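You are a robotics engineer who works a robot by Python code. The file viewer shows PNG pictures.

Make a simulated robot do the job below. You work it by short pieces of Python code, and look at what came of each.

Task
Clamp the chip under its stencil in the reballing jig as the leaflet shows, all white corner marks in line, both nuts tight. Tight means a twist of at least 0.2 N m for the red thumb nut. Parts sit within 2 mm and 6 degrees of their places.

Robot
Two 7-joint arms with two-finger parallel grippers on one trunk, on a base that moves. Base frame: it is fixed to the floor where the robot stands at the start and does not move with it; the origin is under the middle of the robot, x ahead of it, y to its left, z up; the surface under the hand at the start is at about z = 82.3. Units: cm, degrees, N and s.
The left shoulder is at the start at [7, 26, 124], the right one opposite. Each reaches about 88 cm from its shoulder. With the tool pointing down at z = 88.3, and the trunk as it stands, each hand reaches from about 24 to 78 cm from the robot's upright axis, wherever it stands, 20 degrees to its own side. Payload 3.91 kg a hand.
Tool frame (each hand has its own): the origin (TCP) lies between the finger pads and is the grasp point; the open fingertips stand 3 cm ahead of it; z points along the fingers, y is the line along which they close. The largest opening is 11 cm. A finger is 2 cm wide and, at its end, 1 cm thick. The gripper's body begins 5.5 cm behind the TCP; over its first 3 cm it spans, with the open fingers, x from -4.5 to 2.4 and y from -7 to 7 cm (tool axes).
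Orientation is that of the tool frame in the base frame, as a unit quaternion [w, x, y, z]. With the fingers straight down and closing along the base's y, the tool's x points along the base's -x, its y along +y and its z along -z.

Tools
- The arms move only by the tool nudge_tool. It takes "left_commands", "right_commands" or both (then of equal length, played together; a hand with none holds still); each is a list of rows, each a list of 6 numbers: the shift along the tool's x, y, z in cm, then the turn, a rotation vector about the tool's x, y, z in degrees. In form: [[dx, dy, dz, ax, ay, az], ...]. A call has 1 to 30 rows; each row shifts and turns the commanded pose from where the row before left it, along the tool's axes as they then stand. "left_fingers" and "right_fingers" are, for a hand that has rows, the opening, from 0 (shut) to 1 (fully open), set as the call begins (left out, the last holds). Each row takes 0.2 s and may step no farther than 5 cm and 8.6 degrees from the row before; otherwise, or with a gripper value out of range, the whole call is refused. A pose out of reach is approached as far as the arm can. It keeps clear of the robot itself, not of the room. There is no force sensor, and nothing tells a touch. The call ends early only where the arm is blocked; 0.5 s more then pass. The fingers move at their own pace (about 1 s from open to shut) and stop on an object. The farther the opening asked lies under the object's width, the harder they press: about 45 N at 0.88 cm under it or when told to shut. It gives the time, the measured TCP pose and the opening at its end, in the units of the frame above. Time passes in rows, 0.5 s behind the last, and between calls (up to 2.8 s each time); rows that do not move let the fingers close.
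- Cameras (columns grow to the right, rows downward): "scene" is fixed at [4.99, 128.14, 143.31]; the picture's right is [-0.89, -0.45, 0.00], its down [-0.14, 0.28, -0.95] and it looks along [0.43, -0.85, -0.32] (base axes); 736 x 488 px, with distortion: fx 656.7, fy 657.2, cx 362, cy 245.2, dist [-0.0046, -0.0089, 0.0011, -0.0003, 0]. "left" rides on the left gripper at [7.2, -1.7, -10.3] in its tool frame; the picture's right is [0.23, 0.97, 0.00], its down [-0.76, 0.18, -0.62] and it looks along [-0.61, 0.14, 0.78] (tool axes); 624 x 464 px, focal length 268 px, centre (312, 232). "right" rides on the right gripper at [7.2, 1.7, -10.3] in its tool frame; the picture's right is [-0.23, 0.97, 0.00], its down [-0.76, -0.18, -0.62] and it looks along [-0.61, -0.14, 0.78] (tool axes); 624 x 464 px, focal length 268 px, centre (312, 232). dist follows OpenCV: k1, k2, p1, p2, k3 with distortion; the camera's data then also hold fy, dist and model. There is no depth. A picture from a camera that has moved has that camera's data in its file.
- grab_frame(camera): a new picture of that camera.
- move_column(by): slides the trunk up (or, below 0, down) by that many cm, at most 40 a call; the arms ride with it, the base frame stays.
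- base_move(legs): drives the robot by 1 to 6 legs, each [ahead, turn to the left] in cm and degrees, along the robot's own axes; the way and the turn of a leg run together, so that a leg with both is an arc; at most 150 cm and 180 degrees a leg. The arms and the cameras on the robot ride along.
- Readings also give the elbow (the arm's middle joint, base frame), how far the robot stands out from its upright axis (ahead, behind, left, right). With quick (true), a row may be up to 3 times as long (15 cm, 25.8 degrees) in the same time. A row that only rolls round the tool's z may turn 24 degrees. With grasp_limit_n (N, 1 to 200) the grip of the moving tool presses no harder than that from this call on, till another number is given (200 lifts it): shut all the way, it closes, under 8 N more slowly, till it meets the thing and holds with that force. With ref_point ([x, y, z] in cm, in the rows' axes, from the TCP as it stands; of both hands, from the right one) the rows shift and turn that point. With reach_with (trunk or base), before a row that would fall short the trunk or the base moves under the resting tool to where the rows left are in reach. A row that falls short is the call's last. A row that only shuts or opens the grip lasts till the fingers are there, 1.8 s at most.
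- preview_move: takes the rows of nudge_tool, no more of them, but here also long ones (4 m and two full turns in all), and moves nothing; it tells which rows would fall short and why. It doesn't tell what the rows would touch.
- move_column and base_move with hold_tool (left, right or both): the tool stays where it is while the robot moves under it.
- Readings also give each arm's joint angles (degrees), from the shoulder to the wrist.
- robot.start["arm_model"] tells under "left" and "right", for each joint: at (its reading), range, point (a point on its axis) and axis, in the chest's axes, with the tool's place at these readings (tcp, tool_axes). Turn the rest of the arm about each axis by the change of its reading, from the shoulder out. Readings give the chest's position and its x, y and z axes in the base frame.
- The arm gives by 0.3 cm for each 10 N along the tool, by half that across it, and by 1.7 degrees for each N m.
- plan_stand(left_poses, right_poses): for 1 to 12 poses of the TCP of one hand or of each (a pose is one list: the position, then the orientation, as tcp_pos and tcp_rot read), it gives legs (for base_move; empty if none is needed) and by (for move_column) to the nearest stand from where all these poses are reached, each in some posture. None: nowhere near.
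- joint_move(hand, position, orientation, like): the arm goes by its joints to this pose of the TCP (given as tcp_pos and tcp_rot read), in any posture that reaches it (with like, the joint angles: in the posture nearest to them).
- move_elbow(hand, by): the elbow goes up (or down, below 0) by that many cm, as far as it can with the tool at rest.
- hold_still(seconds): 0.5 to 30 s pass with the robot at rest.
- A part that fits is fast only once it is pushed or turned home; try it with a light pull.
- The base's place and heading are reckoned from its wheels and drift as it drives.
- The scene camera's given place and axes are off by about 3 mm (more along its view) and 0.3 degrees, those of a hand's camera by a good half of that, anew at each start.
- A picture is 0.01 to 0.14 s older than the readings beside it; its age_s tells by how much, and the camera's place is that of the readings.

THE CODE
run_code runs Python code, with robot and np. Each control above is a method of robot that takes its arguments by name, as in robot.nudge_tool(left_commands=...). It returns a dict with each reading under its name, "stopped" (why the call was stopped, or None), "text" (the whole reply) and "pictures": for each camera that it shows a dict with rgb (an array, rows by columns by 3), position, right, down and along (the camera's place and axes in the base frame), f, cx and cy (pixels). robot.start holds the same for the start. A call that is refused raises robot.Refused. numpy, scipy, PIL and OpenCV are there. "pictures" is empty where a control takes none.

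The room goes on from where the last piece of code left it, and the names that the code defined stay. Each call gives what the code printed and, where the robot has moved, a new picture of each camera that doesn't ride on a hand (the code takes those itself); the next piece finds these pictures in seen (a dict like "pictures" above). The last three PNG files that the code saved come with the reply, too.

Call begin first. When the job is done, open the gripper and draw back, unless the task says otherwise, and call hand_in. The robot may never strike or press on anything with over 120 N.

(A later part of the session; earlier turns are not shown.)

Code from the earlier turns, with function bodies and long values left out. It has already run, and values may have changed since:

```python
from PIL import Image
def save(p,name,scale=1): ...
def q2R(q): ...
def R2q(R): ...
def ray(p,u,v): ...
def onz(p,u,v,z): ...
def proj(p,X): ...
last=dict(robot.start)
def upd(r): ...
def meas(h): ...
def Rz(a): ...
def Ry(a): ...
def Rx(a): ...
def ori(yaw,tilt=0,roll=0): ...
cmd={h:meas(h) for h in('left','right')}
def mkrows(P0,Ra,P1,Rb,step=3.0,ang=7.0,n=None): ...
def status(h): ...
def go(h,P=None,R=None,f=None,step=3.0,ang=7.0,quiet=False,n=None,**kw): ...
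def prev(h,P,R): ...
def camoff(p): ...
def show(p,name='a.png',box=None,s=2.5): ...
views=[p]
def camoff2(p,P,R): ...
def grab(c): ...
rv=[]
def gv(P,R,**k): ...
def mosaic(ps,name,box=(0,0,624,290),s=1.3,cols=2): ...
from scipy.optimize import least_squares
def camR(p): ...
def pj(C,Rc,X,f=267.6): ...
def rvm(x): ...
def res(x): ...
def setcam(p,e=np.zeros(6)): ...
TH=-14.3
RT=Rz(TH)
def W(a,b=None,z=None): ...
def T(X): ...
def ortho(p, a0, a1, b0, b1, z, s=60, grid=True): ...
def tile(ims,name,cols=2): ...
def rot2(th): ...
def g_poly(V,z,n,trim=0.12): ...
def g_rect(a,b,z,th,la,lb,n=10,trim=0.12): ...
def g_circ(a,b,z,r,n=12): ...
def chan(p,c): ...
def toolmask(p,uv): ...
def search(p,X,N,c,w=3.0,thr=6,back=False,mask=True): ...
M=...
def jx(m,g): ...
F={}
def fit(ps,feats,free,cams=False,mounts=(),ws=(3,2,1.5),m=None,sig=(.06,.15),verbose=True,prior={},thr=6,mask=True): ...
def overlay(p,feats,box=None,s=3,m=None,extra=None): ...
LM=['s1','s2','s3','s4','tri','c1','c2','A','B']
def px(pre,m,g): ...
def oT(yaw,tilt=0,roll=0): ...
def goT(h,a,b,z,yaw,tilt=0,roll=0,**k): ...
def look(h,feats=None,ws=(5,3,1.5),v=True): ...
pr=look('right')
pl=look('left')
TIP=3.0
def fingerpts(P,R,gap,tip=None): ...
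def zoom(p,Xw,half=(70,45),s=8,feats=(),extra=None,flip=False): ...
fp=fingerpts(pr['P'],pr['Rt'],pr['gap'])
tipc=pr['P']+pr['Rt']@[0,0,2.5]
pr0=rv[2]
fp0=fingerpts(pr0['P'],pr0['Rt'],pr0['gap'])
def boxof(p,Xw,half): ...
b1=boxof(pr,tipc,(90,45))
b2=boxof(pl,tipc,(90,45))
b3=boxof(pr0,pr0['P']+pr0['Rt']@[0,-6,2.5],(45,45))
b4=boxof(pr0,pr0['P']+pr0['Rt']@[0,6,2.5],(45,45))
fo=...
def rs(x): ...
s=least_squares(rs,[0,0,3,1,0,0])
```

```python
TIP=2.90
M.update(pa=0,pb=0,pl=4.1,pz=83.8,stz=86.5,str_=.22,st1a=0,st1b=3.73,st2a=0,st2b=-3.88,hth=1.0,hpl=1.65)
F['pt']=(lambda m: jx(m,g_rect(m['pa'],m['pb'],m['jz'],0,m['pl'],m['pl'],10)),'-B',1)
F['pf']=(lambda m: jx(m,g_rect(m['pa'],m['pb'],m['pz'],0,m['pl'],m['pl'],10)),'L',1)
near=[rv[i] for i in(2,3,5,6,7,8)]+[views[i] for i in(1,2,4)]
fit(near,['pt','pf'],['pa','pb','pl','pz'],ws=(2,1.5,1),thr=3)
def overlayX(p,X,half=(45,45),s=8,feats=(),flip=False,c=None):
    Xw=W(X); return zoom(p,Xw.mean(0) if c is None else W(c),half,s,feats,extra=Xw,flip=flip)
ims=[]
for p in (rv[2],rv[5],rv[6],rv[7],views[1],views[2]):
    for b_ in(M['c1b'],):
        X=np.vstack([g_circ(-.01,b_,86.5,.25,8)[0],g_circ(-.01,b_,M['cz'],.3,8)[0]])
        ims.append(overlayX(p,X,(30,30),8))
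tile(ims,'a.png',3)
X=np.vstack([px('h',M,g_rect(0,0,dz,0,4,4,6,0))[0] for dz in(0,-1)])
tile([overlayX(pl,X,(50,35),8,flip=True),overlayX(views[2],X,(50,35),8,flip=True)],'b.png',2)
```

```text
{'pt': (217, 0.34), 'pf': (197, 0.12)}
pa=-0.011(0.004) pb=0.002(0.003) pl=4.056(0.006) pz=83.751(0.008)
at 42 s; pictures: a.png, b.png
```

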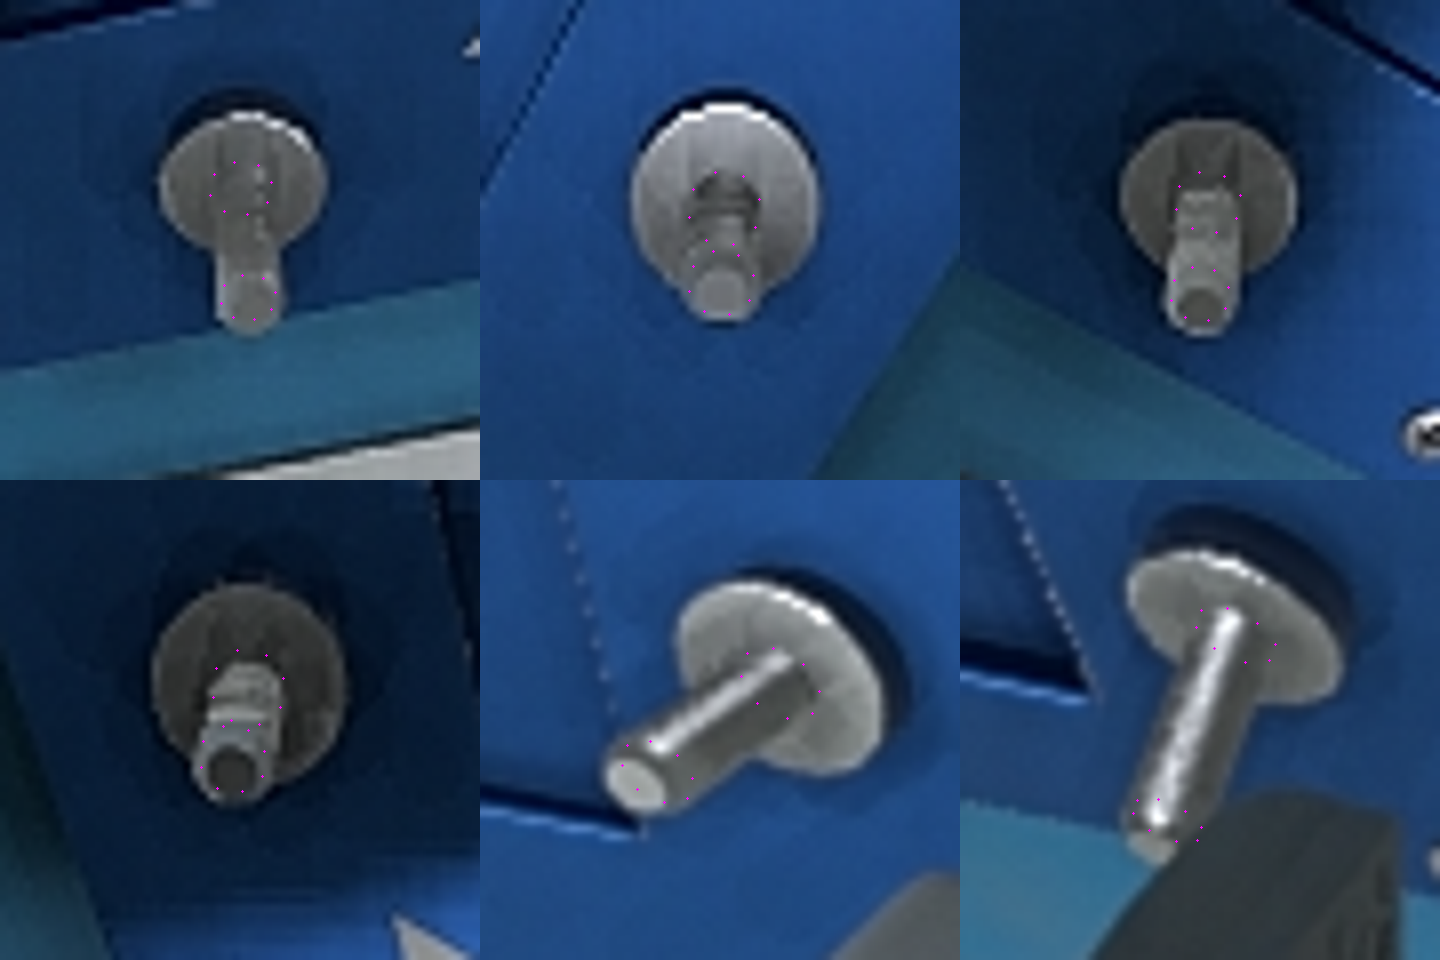

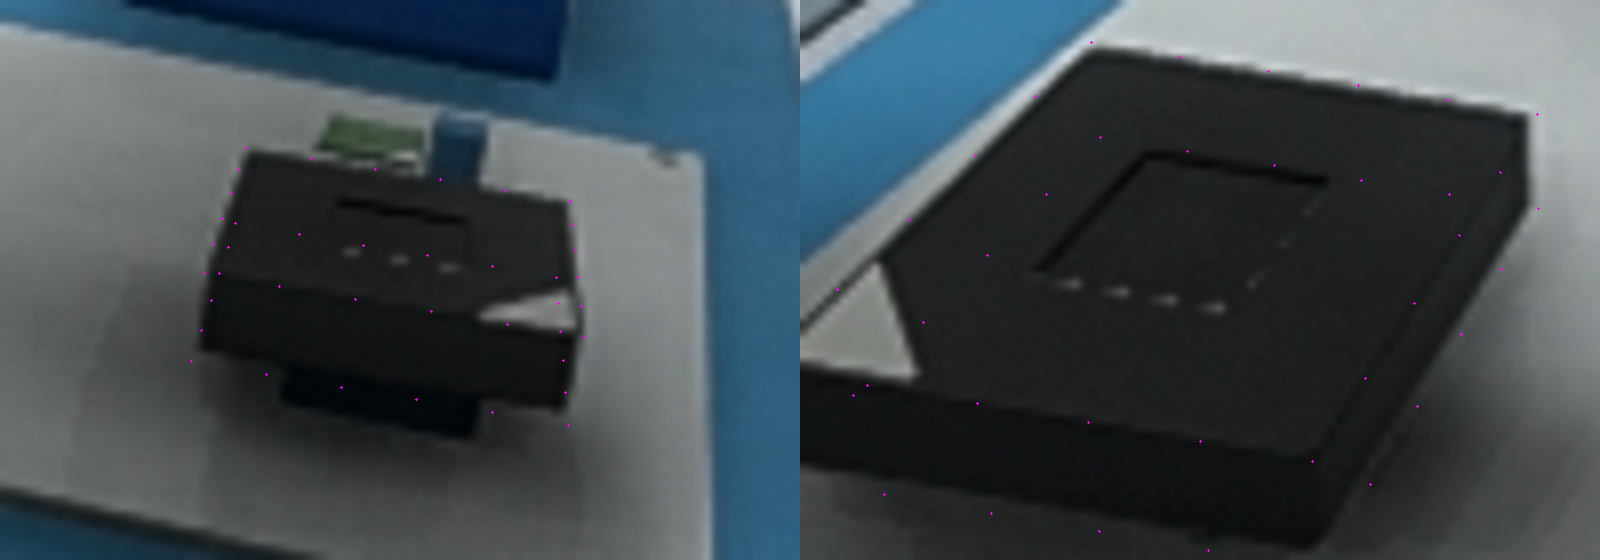

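```python
def tipT(p): return T(p['P']+p['Rt']@[0,0,TIP])
def yawT(R): 
    y=RT.T@R[:,1]; return np.degrees(np.arctan2(-y[0],y[1]))
def tiltT(R): return np.degrees((RT.T@R[:,2])[:2])
def lk(h='right',feats=None,v=True):
    p=look(h,feats,v=False)
    if v: print(h,'t',last['t'],'tip',tipT(p),'yaw %.2f'%yawT(p['Rt']),'tilt',tiltT(p['Rt']),'e',p['e'][:3]@RT,'gap',p['gap'])
    return p
def rel(da=0,db=0,dz=0,dyaw=0,h='right',**k):
    P,R=cmd[h]; k.setdefault('quiet',True)
    return go(h,P+RT@[da,db,dz],Rz(dyaw)@R,**k)
goT('right',M['ha'],M['hb'],88.0,90+M['ht'],step=1.5)
pr=lk()
d=np.array([M['ha'],M['hb'],84.02])-tipT(pr); rel(*d,step=.5)
pr=lk(); pl=lk('left')
tile([zoom(pr,W(M['ha'],M['hb'],84.4),(100,60),7,['h']),zoom(pl,W(M['ha'],M['hb'],84.4),(100,45),7,['h'],flip=True)],'a.png',1)
```

```text
right t 42.6 pos [53.68  7.27 88.01] err [-0.035  0.205  0.01 ] rot err(base) [-0.074  0.087 -0.068] gap 5.23 j [92.1, -18.1, -121.9, 59.8, -62.1, 17.6, 90.9] stopped None
right t 42.6 tip [-2.877 19.452 85.043] yaw 95.10 tilt [-0.165  0.02 ] e [-0.148  0.106 -0.057] gap 5.23
right t 43.7 tip [-2.669 19.31  83.971] yaw 95.15 tilt [-0.166  0.036] e [-0.097  0.07  -0.106] gap 5.23
left t 43.7 tip [-2.711 28.136 87.932] yaw -90.19 tilt [  0.115 -36.768] e [-0.017 -0.003  0.156] gap 11.03
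at 44 s; pictures: scene, a.png
```

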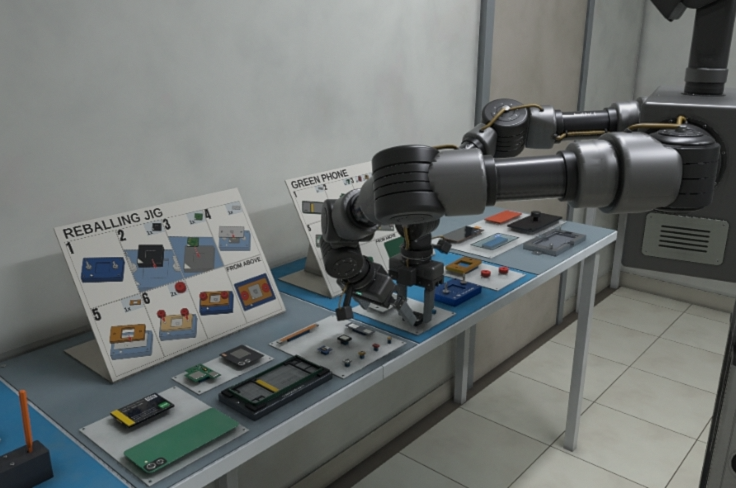

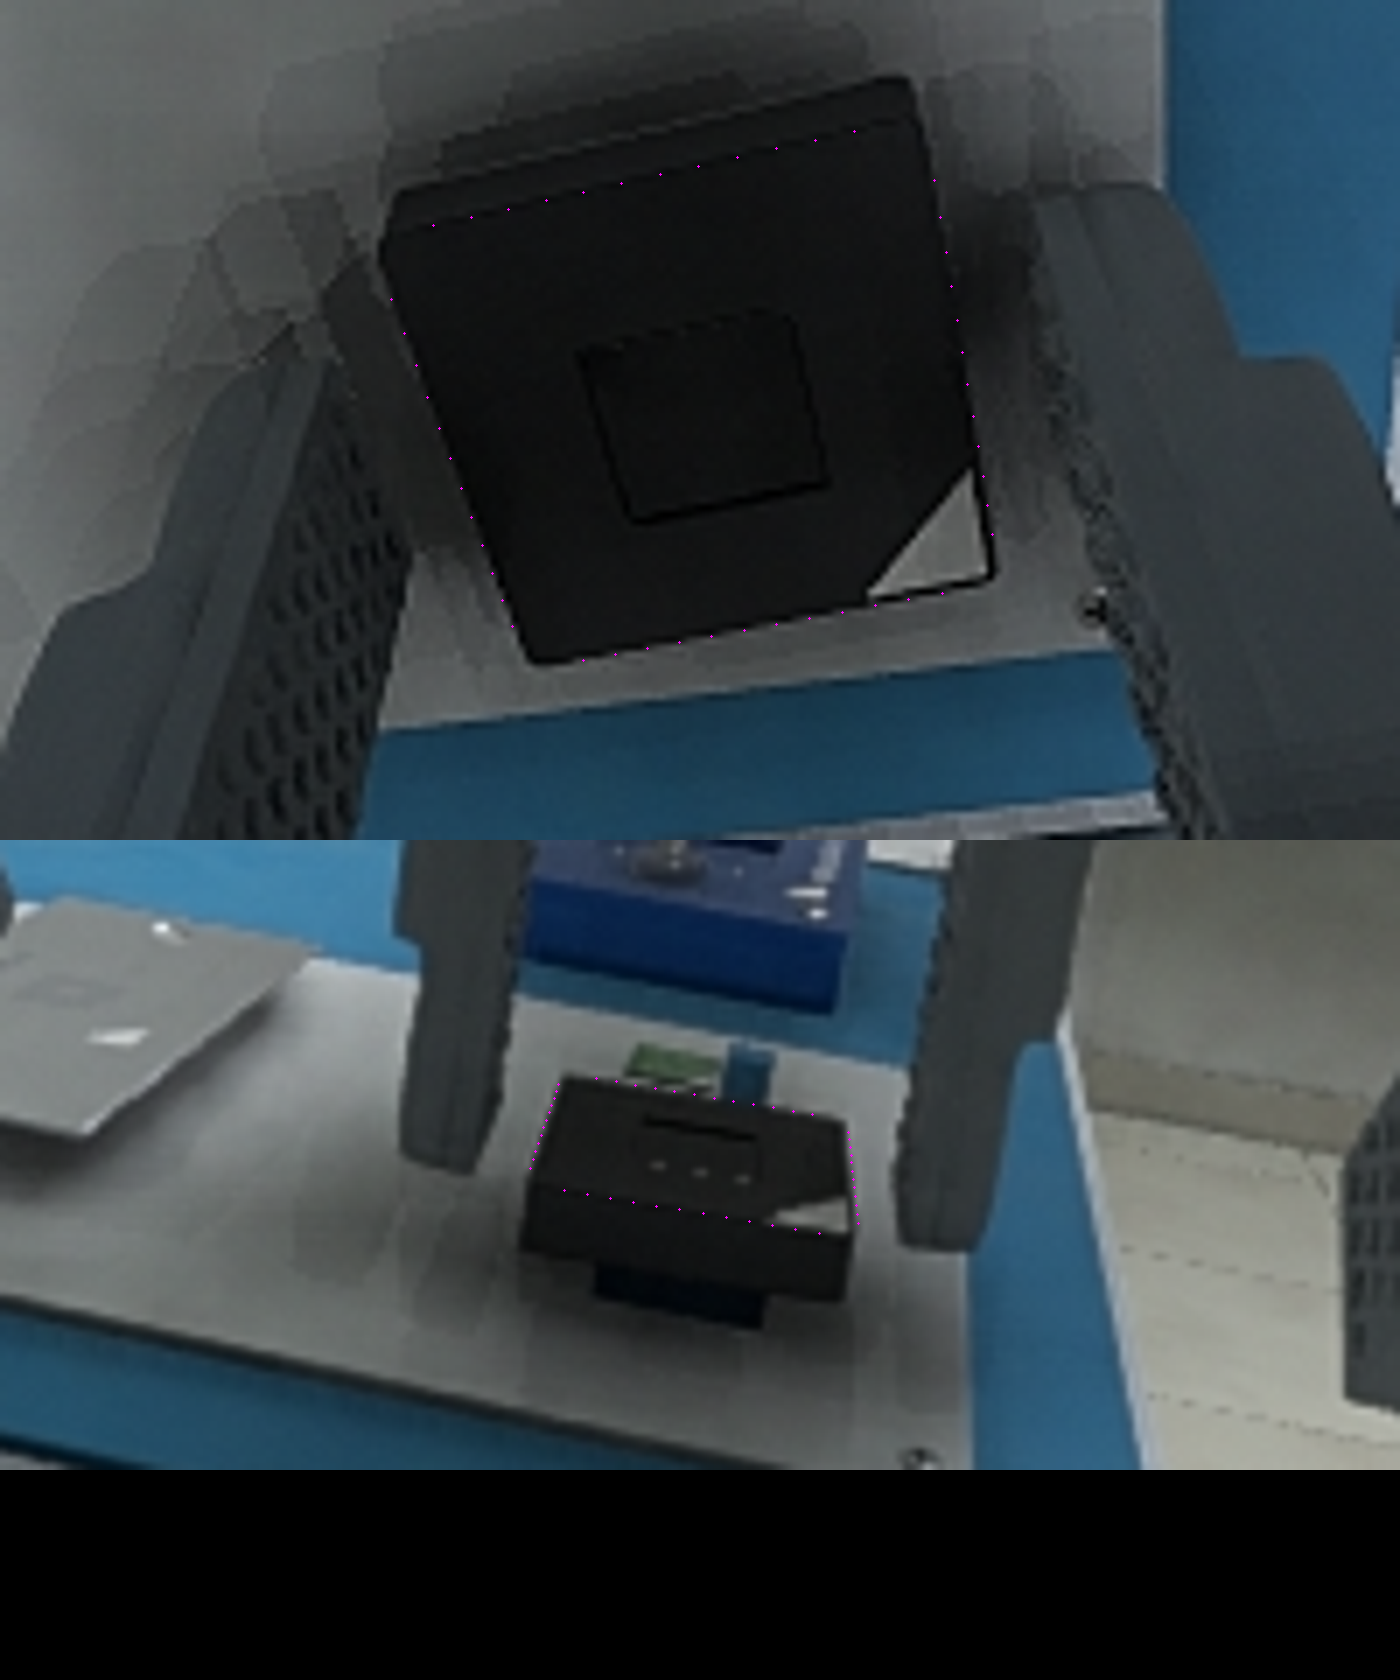

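```python
def grip(f,h='right',lim=None,n=1):
    a={h+'_commands':[[0]*6]*n,h+'_fingers':float(f)}
    if lim is not None: a['grasp_limit_n']=lim
    r=upd(robot.nudge_tool(**a)); print('grip',h,'gap',last[h+'_finger_gap'],'t',last['t'],r['stopped']); return r
rel(-.03,.03,.03)
grip(0,lim=15)
pr=lk(); pl=lk('left')
mh=fit([pr,pl],['h','htri'],['ha','hb','hz','ht'],m=dict(M),mask=False)
rel(dz=1.5,step=.5)
pr=lk(); pl=lk('left')
mh['hz']+=1.5; mh=fit([pr,pl],['h','htri'],['ha','hb','hz','ht'],m=mh,mask=False)
def inhand(p,m,pre):
    return p['Rt'].T@(W(m[pre+'a'],m[pre+'b'],m[pre+'z'])-p['P']), m[pre+'t']-yawT(p['Rt'])
print(inhand(pr,mh,'h'))
c=W(mh['ha'],mh['hb'],mh['hz']); X=W(F['h'][0](mh)[0])
tile([zoom(pr,c,(100,60),6,extra=X),zoom(pl,c,(100,45),6,extra=X,flip=True)],'a.png',1)
```

```text
grip right gap 3.97 t 45.8 None
right t 45.8 tip [-2.654 19.306 83.97 ] yaw 95.08 tilt [-0.15  -0.011] e [-0.053  0.038 -0.137] gap 3.97
left t 45.8 tip [-2.707 28.16  87.954] yaw -90.11 tilt [  0.203 -36.763] e [-0.017  0.021  0.178] gap 11.03
{'h': (61, 0.28), 'htri': (30, 0.07)}
ha=-2.657(0.006) hb=19.269(0.010) hz=84.420(0.010) ht=5.168(0.267)
right t 46.7 tip [-2.691 19.349 85.523] yaw 95.09 tilt [-0.094  0.016] e [-0.093  0.08  -0.084] gap 3.97
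left t 46.7 tip [-2.704 28.178 87.963] yaw -90.12 tilt [  0.188 -36.775] e [-0.014  0.04   0.187] gap 11.03
{'h': (65, 0.18), 'htri': (30, 0.12)}
ha=-2.690(0.006) hb=19.322(0.010) hz=85.963(0.009) ht=5.162(0.254)
(array([0.027, 0.001, 2.461]), np.float64(-89.9269169935309))
at 47 s; pictures: scene, a.png
```

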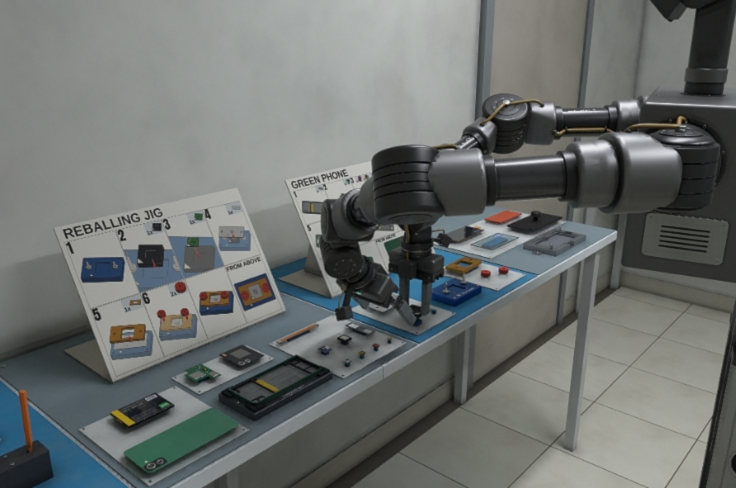

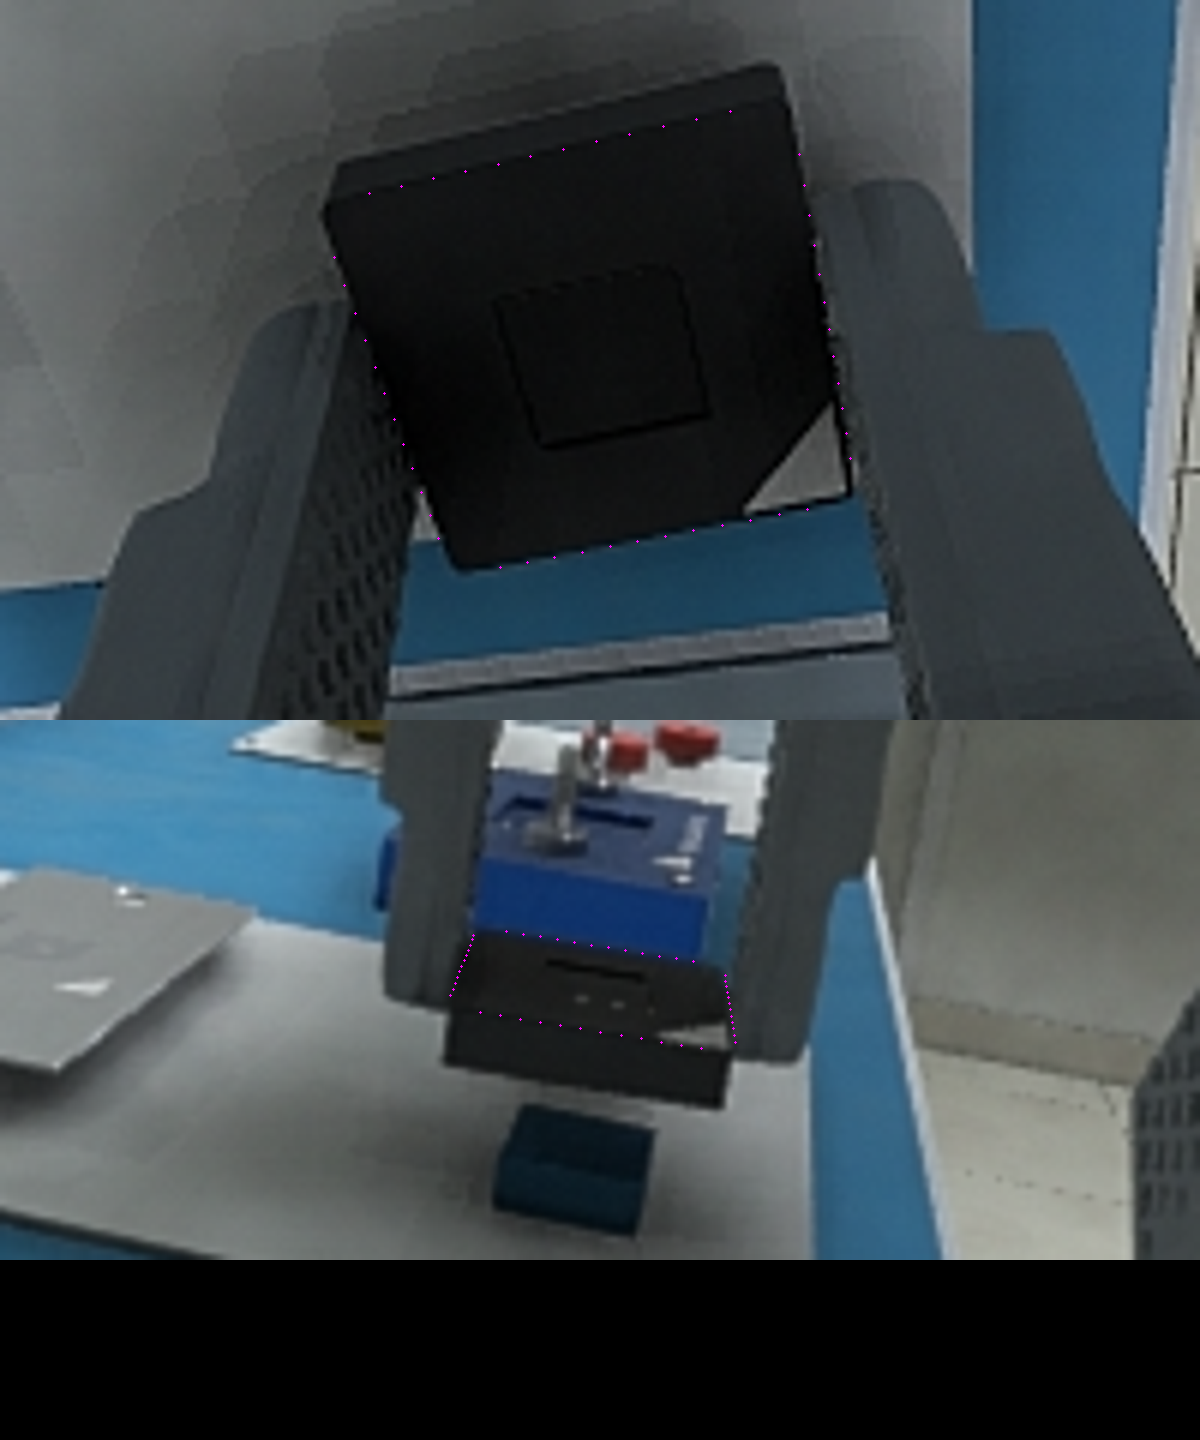

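```python
ih=inhand(pr,mh,'h')
rel(dz=3.6,step=1.5)
goT('right',0,-0.08,92,90+M['jt']-.07,step=2.5)
goT('left',-1.0,11,90,-90,40)
rel(dz=-4.0,step=1)
def held(p,ih):
    return T(p['P']+p['Rt']@ih[0]), yawT(p['Rt'])+ih[1]
pr=lk(); pl=lk('left'); X,t=held(pr,ih); print(X,t)
mh.update(ha=X[0],hb=X[1],hz=X[2],ht=t); mh=fit([pr,pl],['h','htri'],['ha','hb','hz','ht'],m=mh,mask=False,ws=(2,1.5))
c=W(mh['ha'],mh['hb'],mh['hz']); Xh=W(F['h'][0](mh)[0])
tile([overlay(pr,LM+['pt'],(130,40,480,280),4,extra=Xh),zoom(pl,c,(100,45),7,LM+['pt'],extra=Xh,flip=True)],'a.png',1)
```

```text
right t 49.9 pos [ 51.51 -12.29  91.94] err [-0.043  0.141 -0.06 ] rot err(base) [-0.04  -0.321 -0.034] gap 3.97 j [97.5, 14.4, -115.0, 97.2, -66.2, 4.2, 96.4] stopped None
left t 51.9 pos [53.19 -1.35 90.22] err [-0.131  0.097  0.22 ] rot err(base) [ 0.051 -0.255 -0.389] gap 11.03 j [85.0, 15.4, -110.4, 82.4, -34.5, 21.0, 58.6] stopped None
right t 53.2 tip [ 0.013 -0.057 85.053] yaw 90.00 tilt [-0.059 -0.156] e [ 0.016  0.031 -0.047] gap 3.97
left t 53.2 tip [-1.071  9.117 88.005] yaw -90.14 tilt [  0.145 -36.732] e [-0.079 -0.024  0.231] gap 11.03
[ 0.012 -0.083 85.492] 0.0753665650509987
{'h': (43, 0.11), 'htri': (30, 0.06)}
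ha=0.003(0.008) hb=-0.075(0.014) hz=85.484(0.010) ht=-0.029(0.404)
at 53 s; pictures: scene, a.png
```

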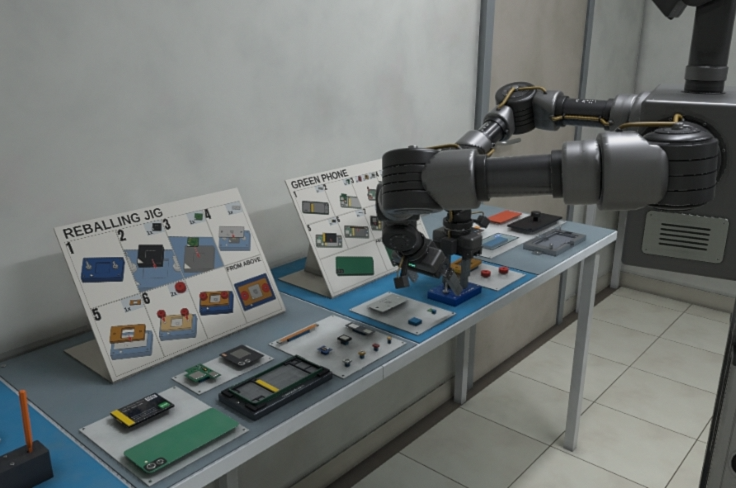

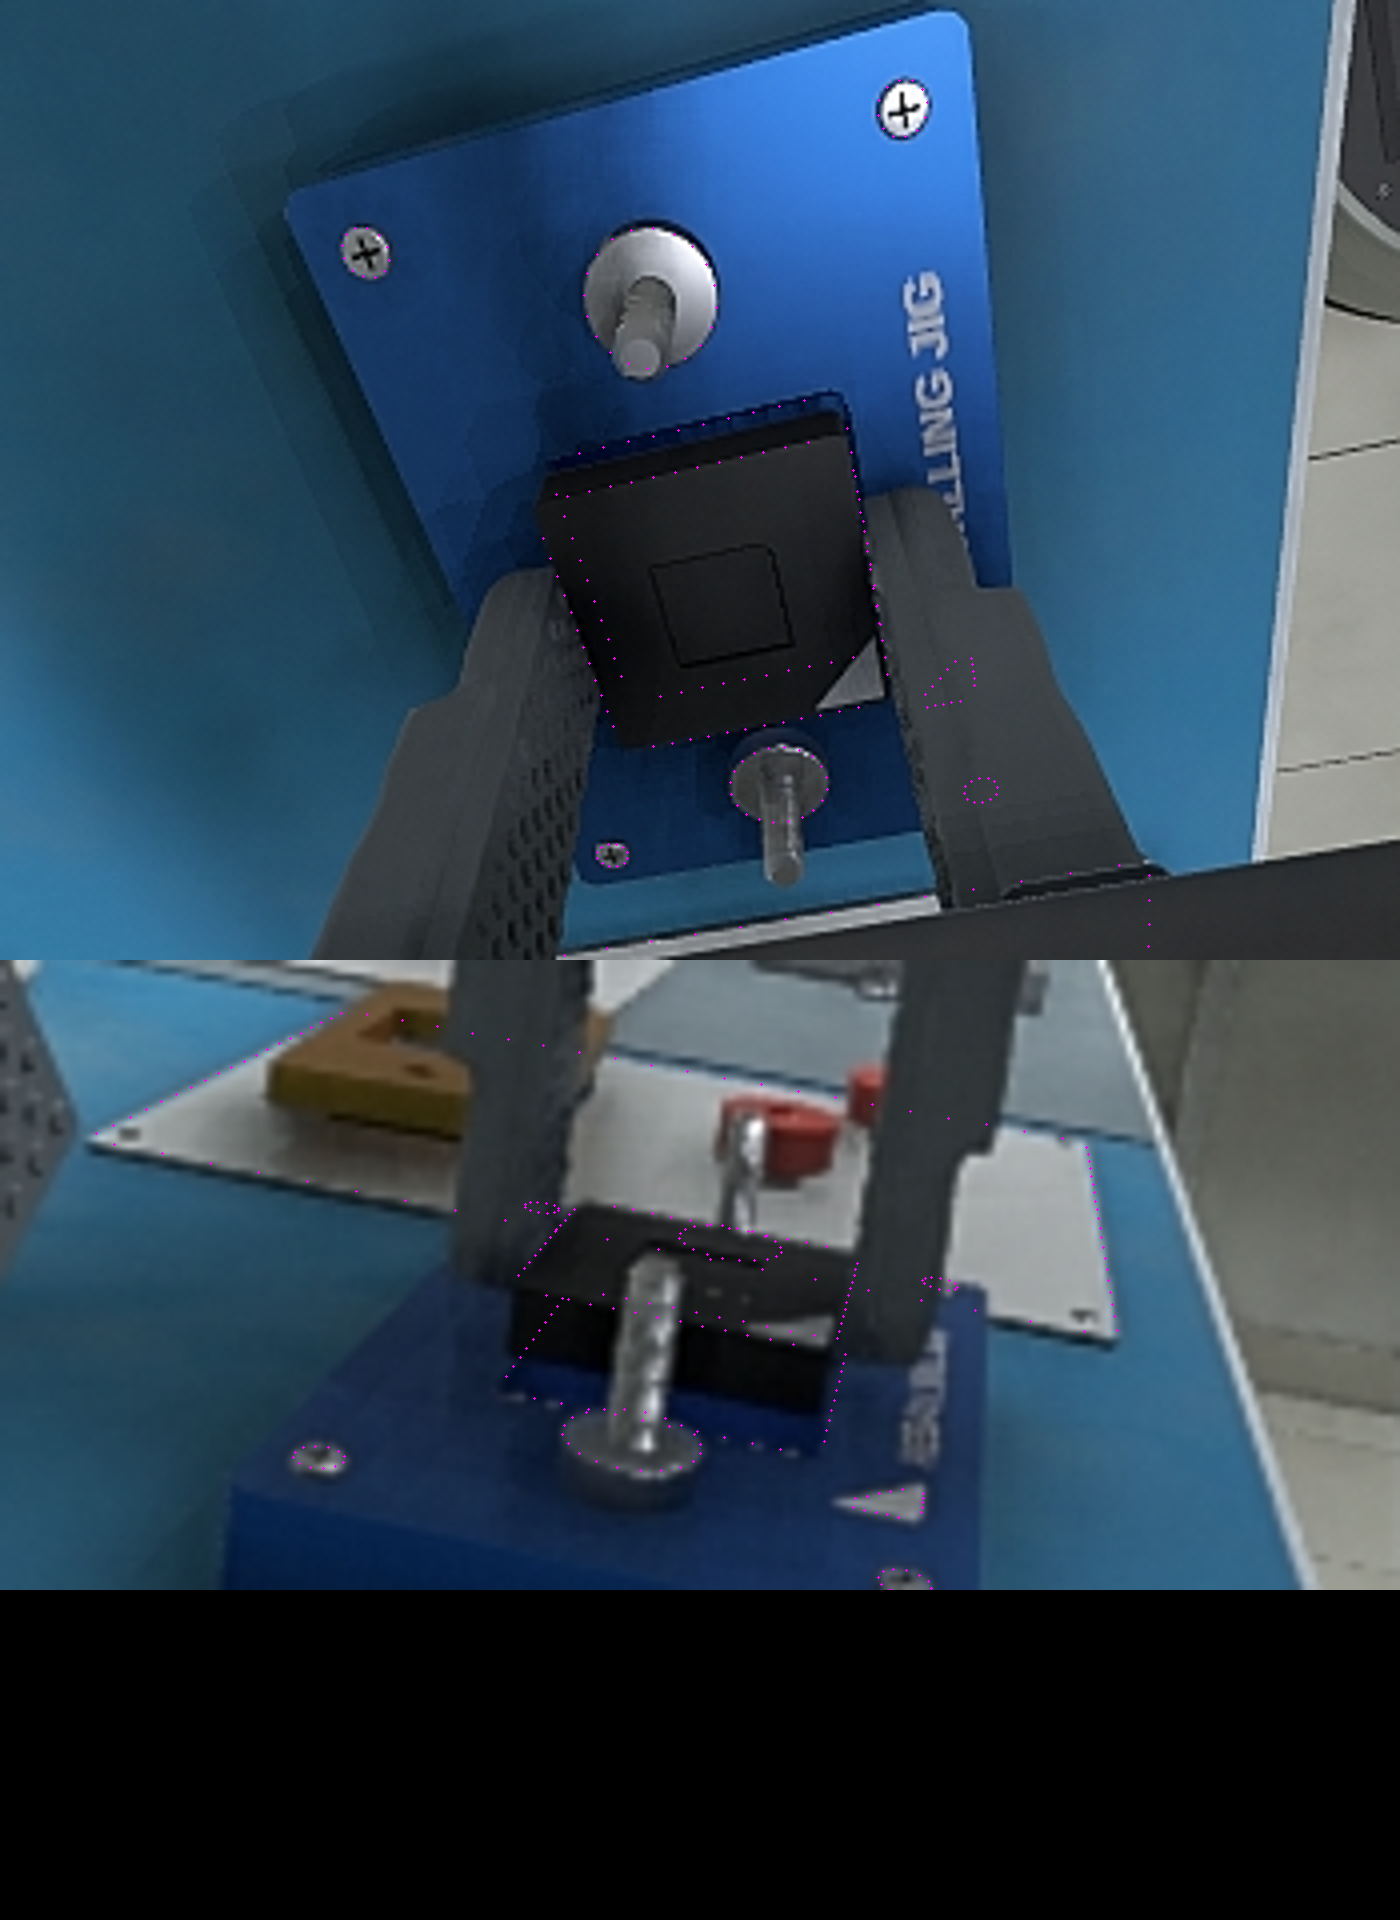

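```python
tg=np.array([M['ja']-.005,M['jb']])
rel(tg[0]-X[0],tg[1]-X[1],-.3)
pr=lk(); X,t=held(pr,ih); print(X,t)
rel(tg[0]-X[0],tg[1]-X[1],-.25)
pr=lk(); X,t=held(pr,ih); print(X,t)
pl=lk('left')
mh.update(ha=X[0],hb=X[1],hz=X[2],ht=t); mh=fit([pr,pl],['h','htri'],['ha','hb','hz','ht'],m=mh,mask=False,ws=(2,1.5))
def two(pr,pl,c,name='a.png',hr=(100,65),hl=(100,45),s=6,feats=(),extra=None):
    a=zoom(pr,W(c),hr,s,feats,extra=extra); b=zoom(pl,W(c),hl,s,feats,extra=extra,flip=True)
    I=Image.new('RGB',(max(a.width,b.width),a.height+b.height)); I.paste(a,(0,0)); I.paste(b,(0,a.height)); I.save(name)
two(pr,pl,X)
```

```text
right t 53.6 tip [-0.131 -0.07  84.746] yaw 89.98 tilt [-0.112 -0.176] e [-0.091  0.017 -0.054] gap 3.97
[-0.131 -0.095 85.186] 0.05588706317666947
right t 54.1 tip [-0.021  0.002 84.603] yaw 90.00 tilt [-0.107 -0.148] e [-0.09   0.073  0.053] gap 3.97
[-0.022 -0.024 85.042] 0.07639456753037166
left t 54.1 tip [-1.068  9.12  88.002] yaw -90.13 tilt [  0.148 -36.736] e [-0.076 -0.02   0.227] gap 11.03
{'h': (38, 0.13), 'htri': (30, 0.08)}
ha=-0.036(0.008) hb=-0.020(0.015) hz=85.031(0.011) ht=-0.230(0.409)
at 54 s; pictures: scene, a.png
```

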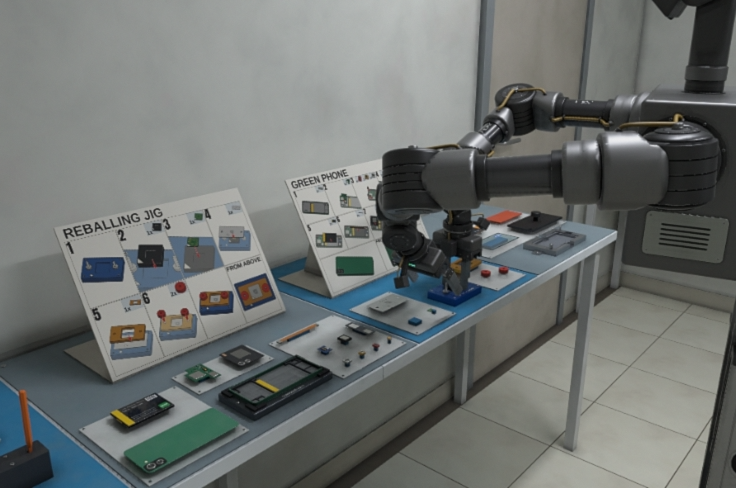

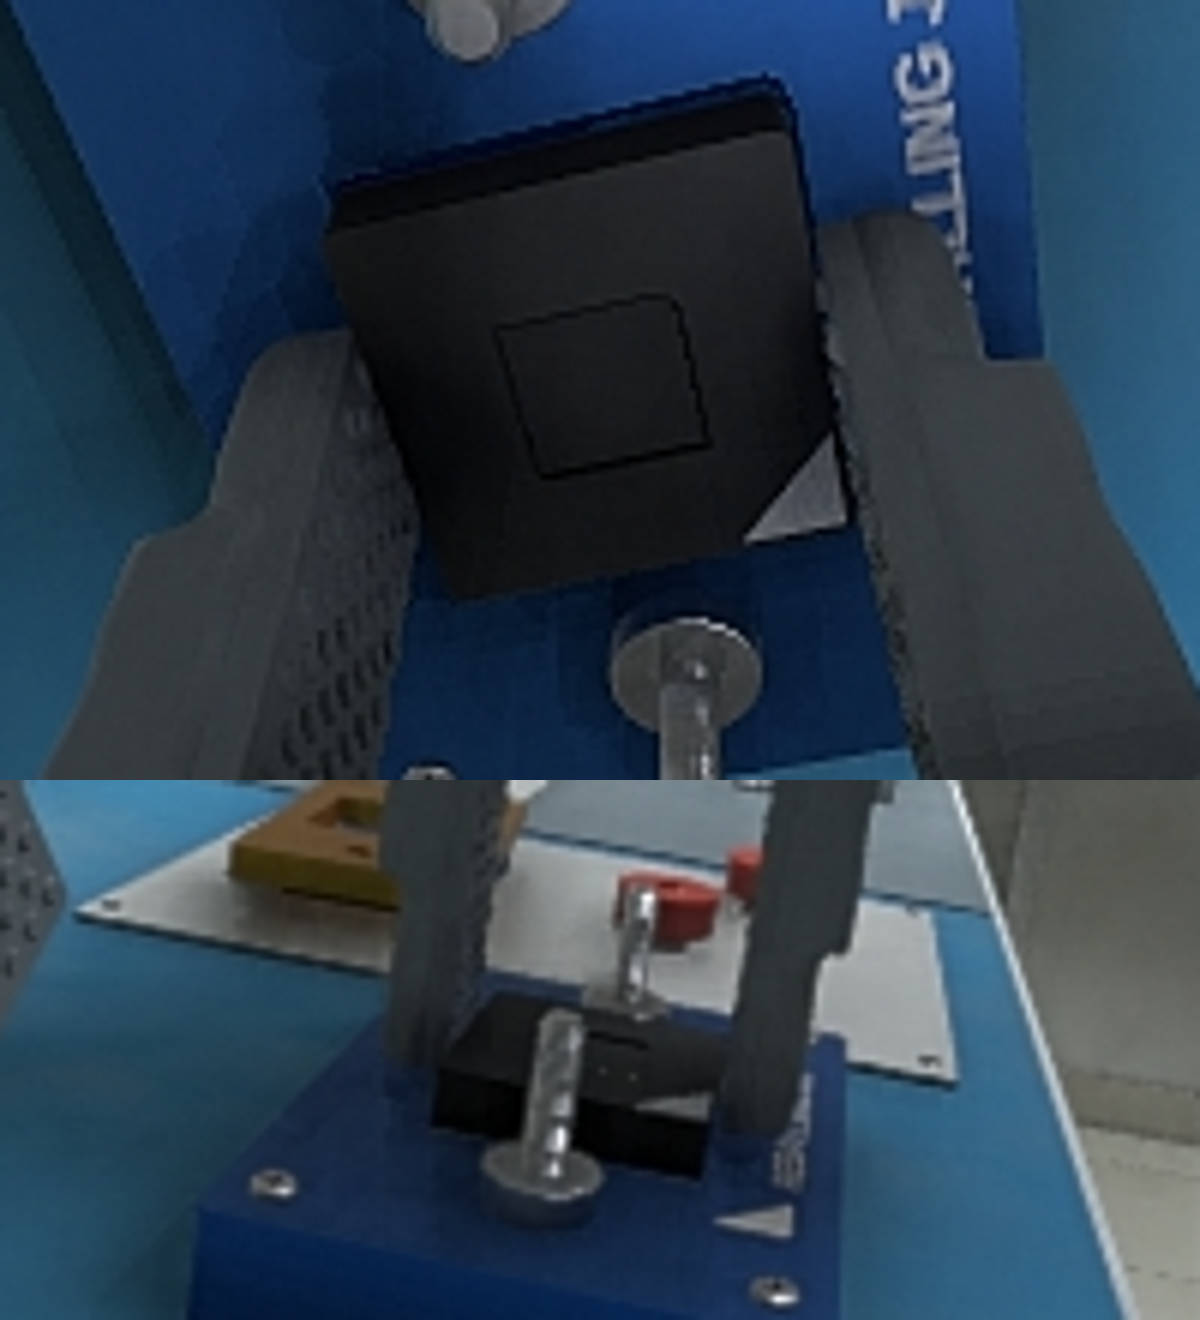

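```python
def wait(s=.6): upd(robot.hold_still(seconds=s))
for i in range(3):
    wait(.6); pr=lk(); X,t=held(pr,ih); print(X,t, pr['age_s'])
```

```text
right t 54.7 tip [-0.023 -0.03  84.541] yaw 90.01 tilt [-0.104 -0.149] e [-0.092  0.041 -0.009] gap 3.97
[-0.024 -0.056 84.981] 0.08703036619499471 0.046
right t 55.3 tip [-0.027 -0.031 84.54 ] yaw 90.01 tilt [-0.093 -0.142] e [-0.097  0.039 -0.01 ] gap 3.97
[-0.028 -0.057 84.979] 0.08712572165605081 0.046
right t 55.9 tip [-0.024 -0.025 84.544] yaw 90.02 tilt [-0.116 -0.173] e [-0.093  0.047 -0.006] gap 3.97
[-0.025 -0.05  84.984] 0.08937300975732398 0.046
at 56 s; pictures: scene
```

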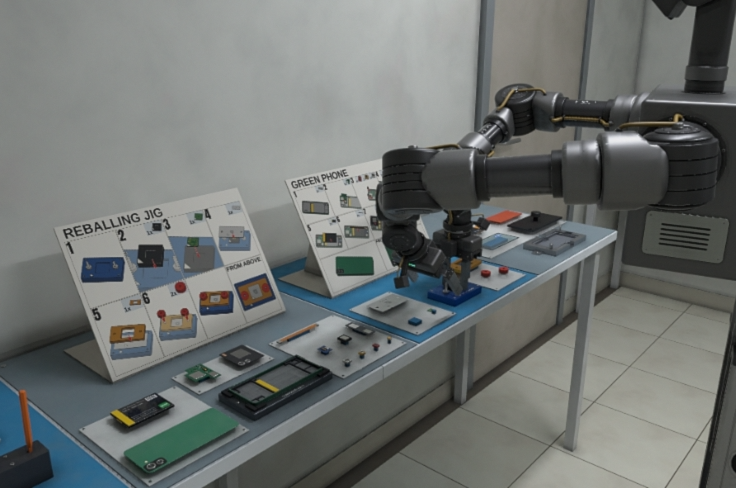

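```python
rel(0,-.025,-.15); wait(); pr=lk(); X,t=held(pr,ih); print(X,t)
if X[2]<84.9:
    rel(0,0,-.13); wait(); pr=lk(); X,t=held(pr,ih); print(X,t)
pl=lk('left')
mh.update(ha=X[0],hb=X[1],hz=X[2],ht=t); mh=fit([pr,pl],['h','htri'],['ha','hb','hz','ht'],m=mh,mask=False,ws=(2,1.5))
two(pr,pl,X)
```

```text
right t 56.9 tip [-0.01  -0.017 84.42 ] yaw 90.00 tilt [-0.084 -0.172] e [-0.08  0.08  0.02] gap 3.97
[-0.011 -0.042 84.86 ] 0.07551705322694602
right t 58.0 tip [-0.003 -0.069 84.22 ] yaw 89.98 tilt [-0.082 -0.07 ] e [-0.073  0.023 -0.05 ] gap 3.97
[-0.003 -0.095 84.659] 0.04931722130456251
left t 58.0 tip [-1.073  9.146 88.002] yaw -90.13 tilt [  0.147 -36.751] e [-0.081  0.006  0.227] gap 11.03
{'h': (30, 0.18), 'htri': (30, 0.1)}
ha=-0.016(0.008) hb=-0.095(0.017) hz=84.654(0.014) ht=-0.246(0.407)
at 58 s; pictures: scene, a.png
```

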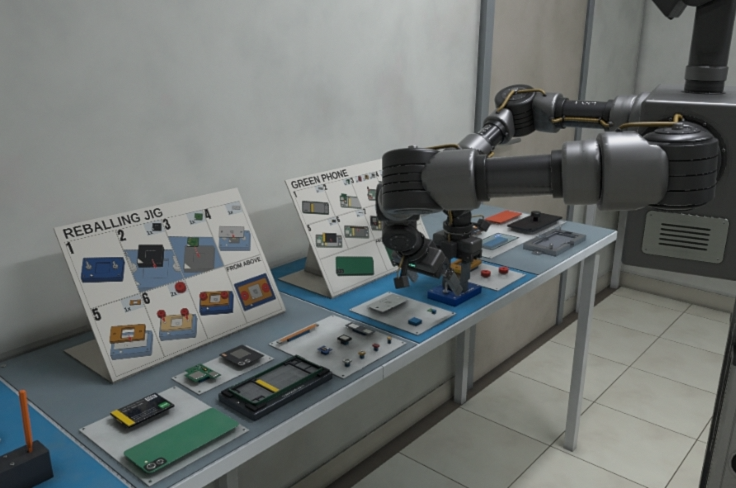

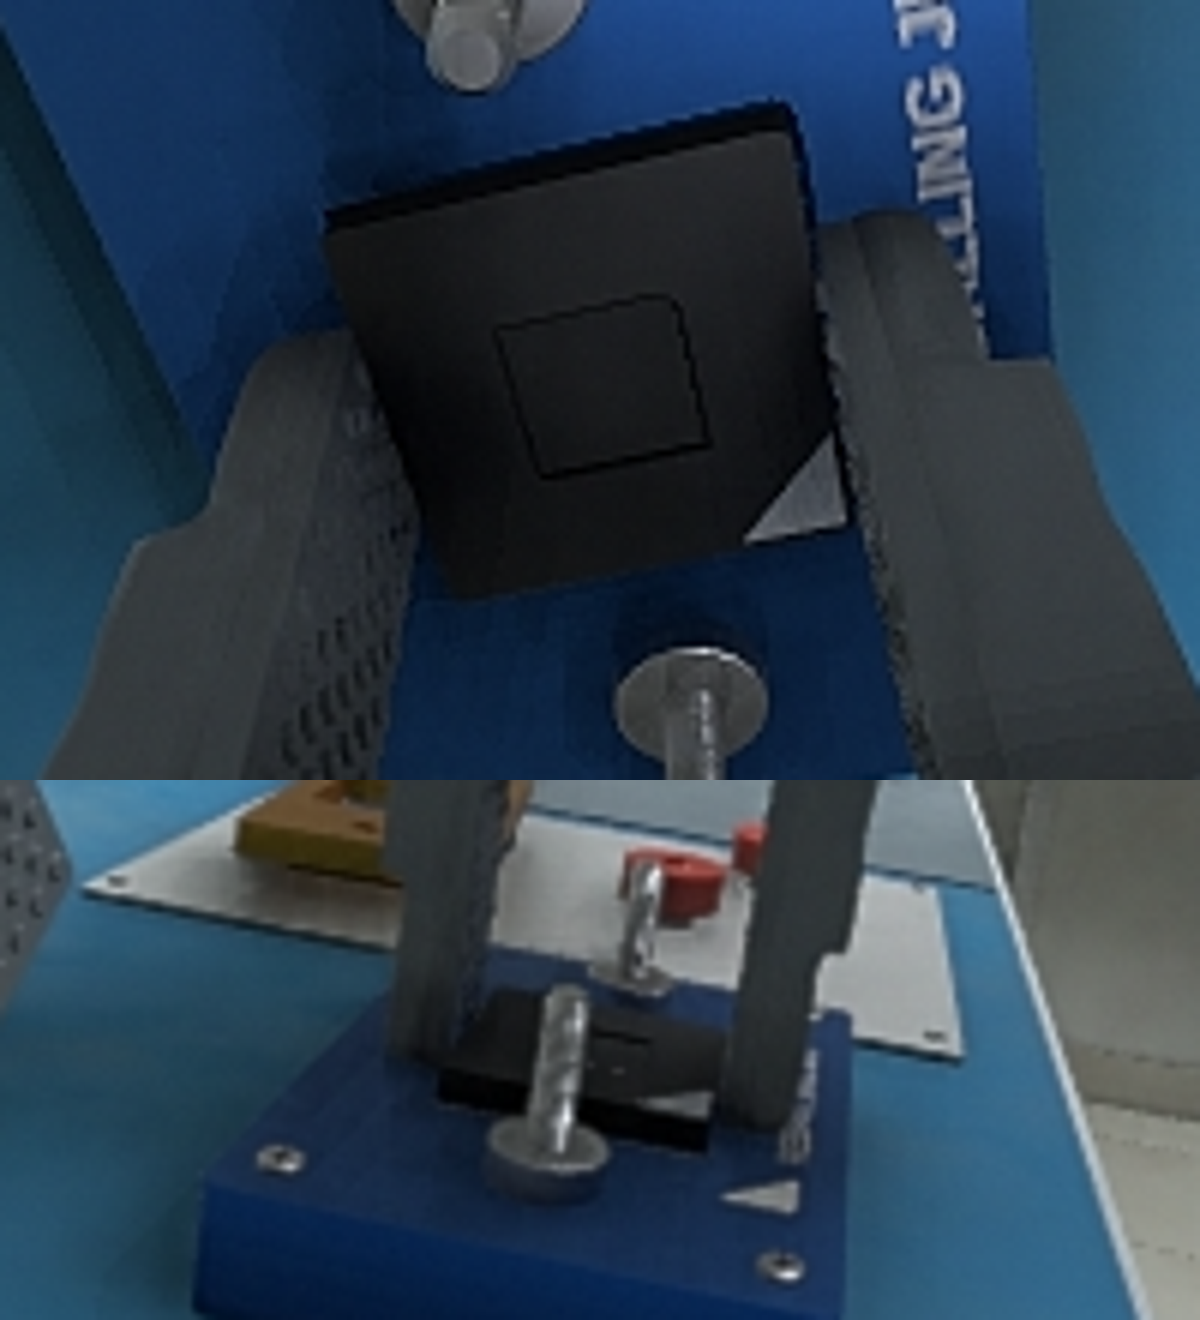

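```python
grip(5.0/11); wait(.5); pa=lk(); 
rel(dz=1.5,step=.75); wait(); pr=lk(); pl=lk('left')
M.update(ha=-.02,hb=-.08,hz=84.65,ht=0)
fit([pa,pr,pl],['h','htri'],['ha','hb','hz','ht'],ws=(2,1.5))
two(pr,pl,[0,0,84.6])
ortho(pr,-3,3,-3,3,M['hz'],150).save('b.png')
```

```text
grip right gap 4.98 t 58.7 None
right t 59.2 tip [ 0.017 -0.112 84.202] yaw 89.94 tilt [-0.086 -0.073] e [-0.053 -0.02  -0.068] gap 4.99
right t 60.7 tip [ 0.017 -0.039 85.686] yaw 89.97 tilt [-0.059 -0.042] e [-0.055  0.051 -0.084] gap 4.98
left t 60.7 tip [-1.067  9.118 88.006] yaw -90.13 tilt [  0.143 -36.738] e [-0.074 -0.022  0.232] gap 11.03
{'h': (26, 0.54), 'htri': (45, 0.1)}
ha=-0.058(0.006) hb=-0.146(0.013) hz=84.663(0.015) ht=-1.986(0.277)
at 61 s; pictures: scene, a.png, b.png
```

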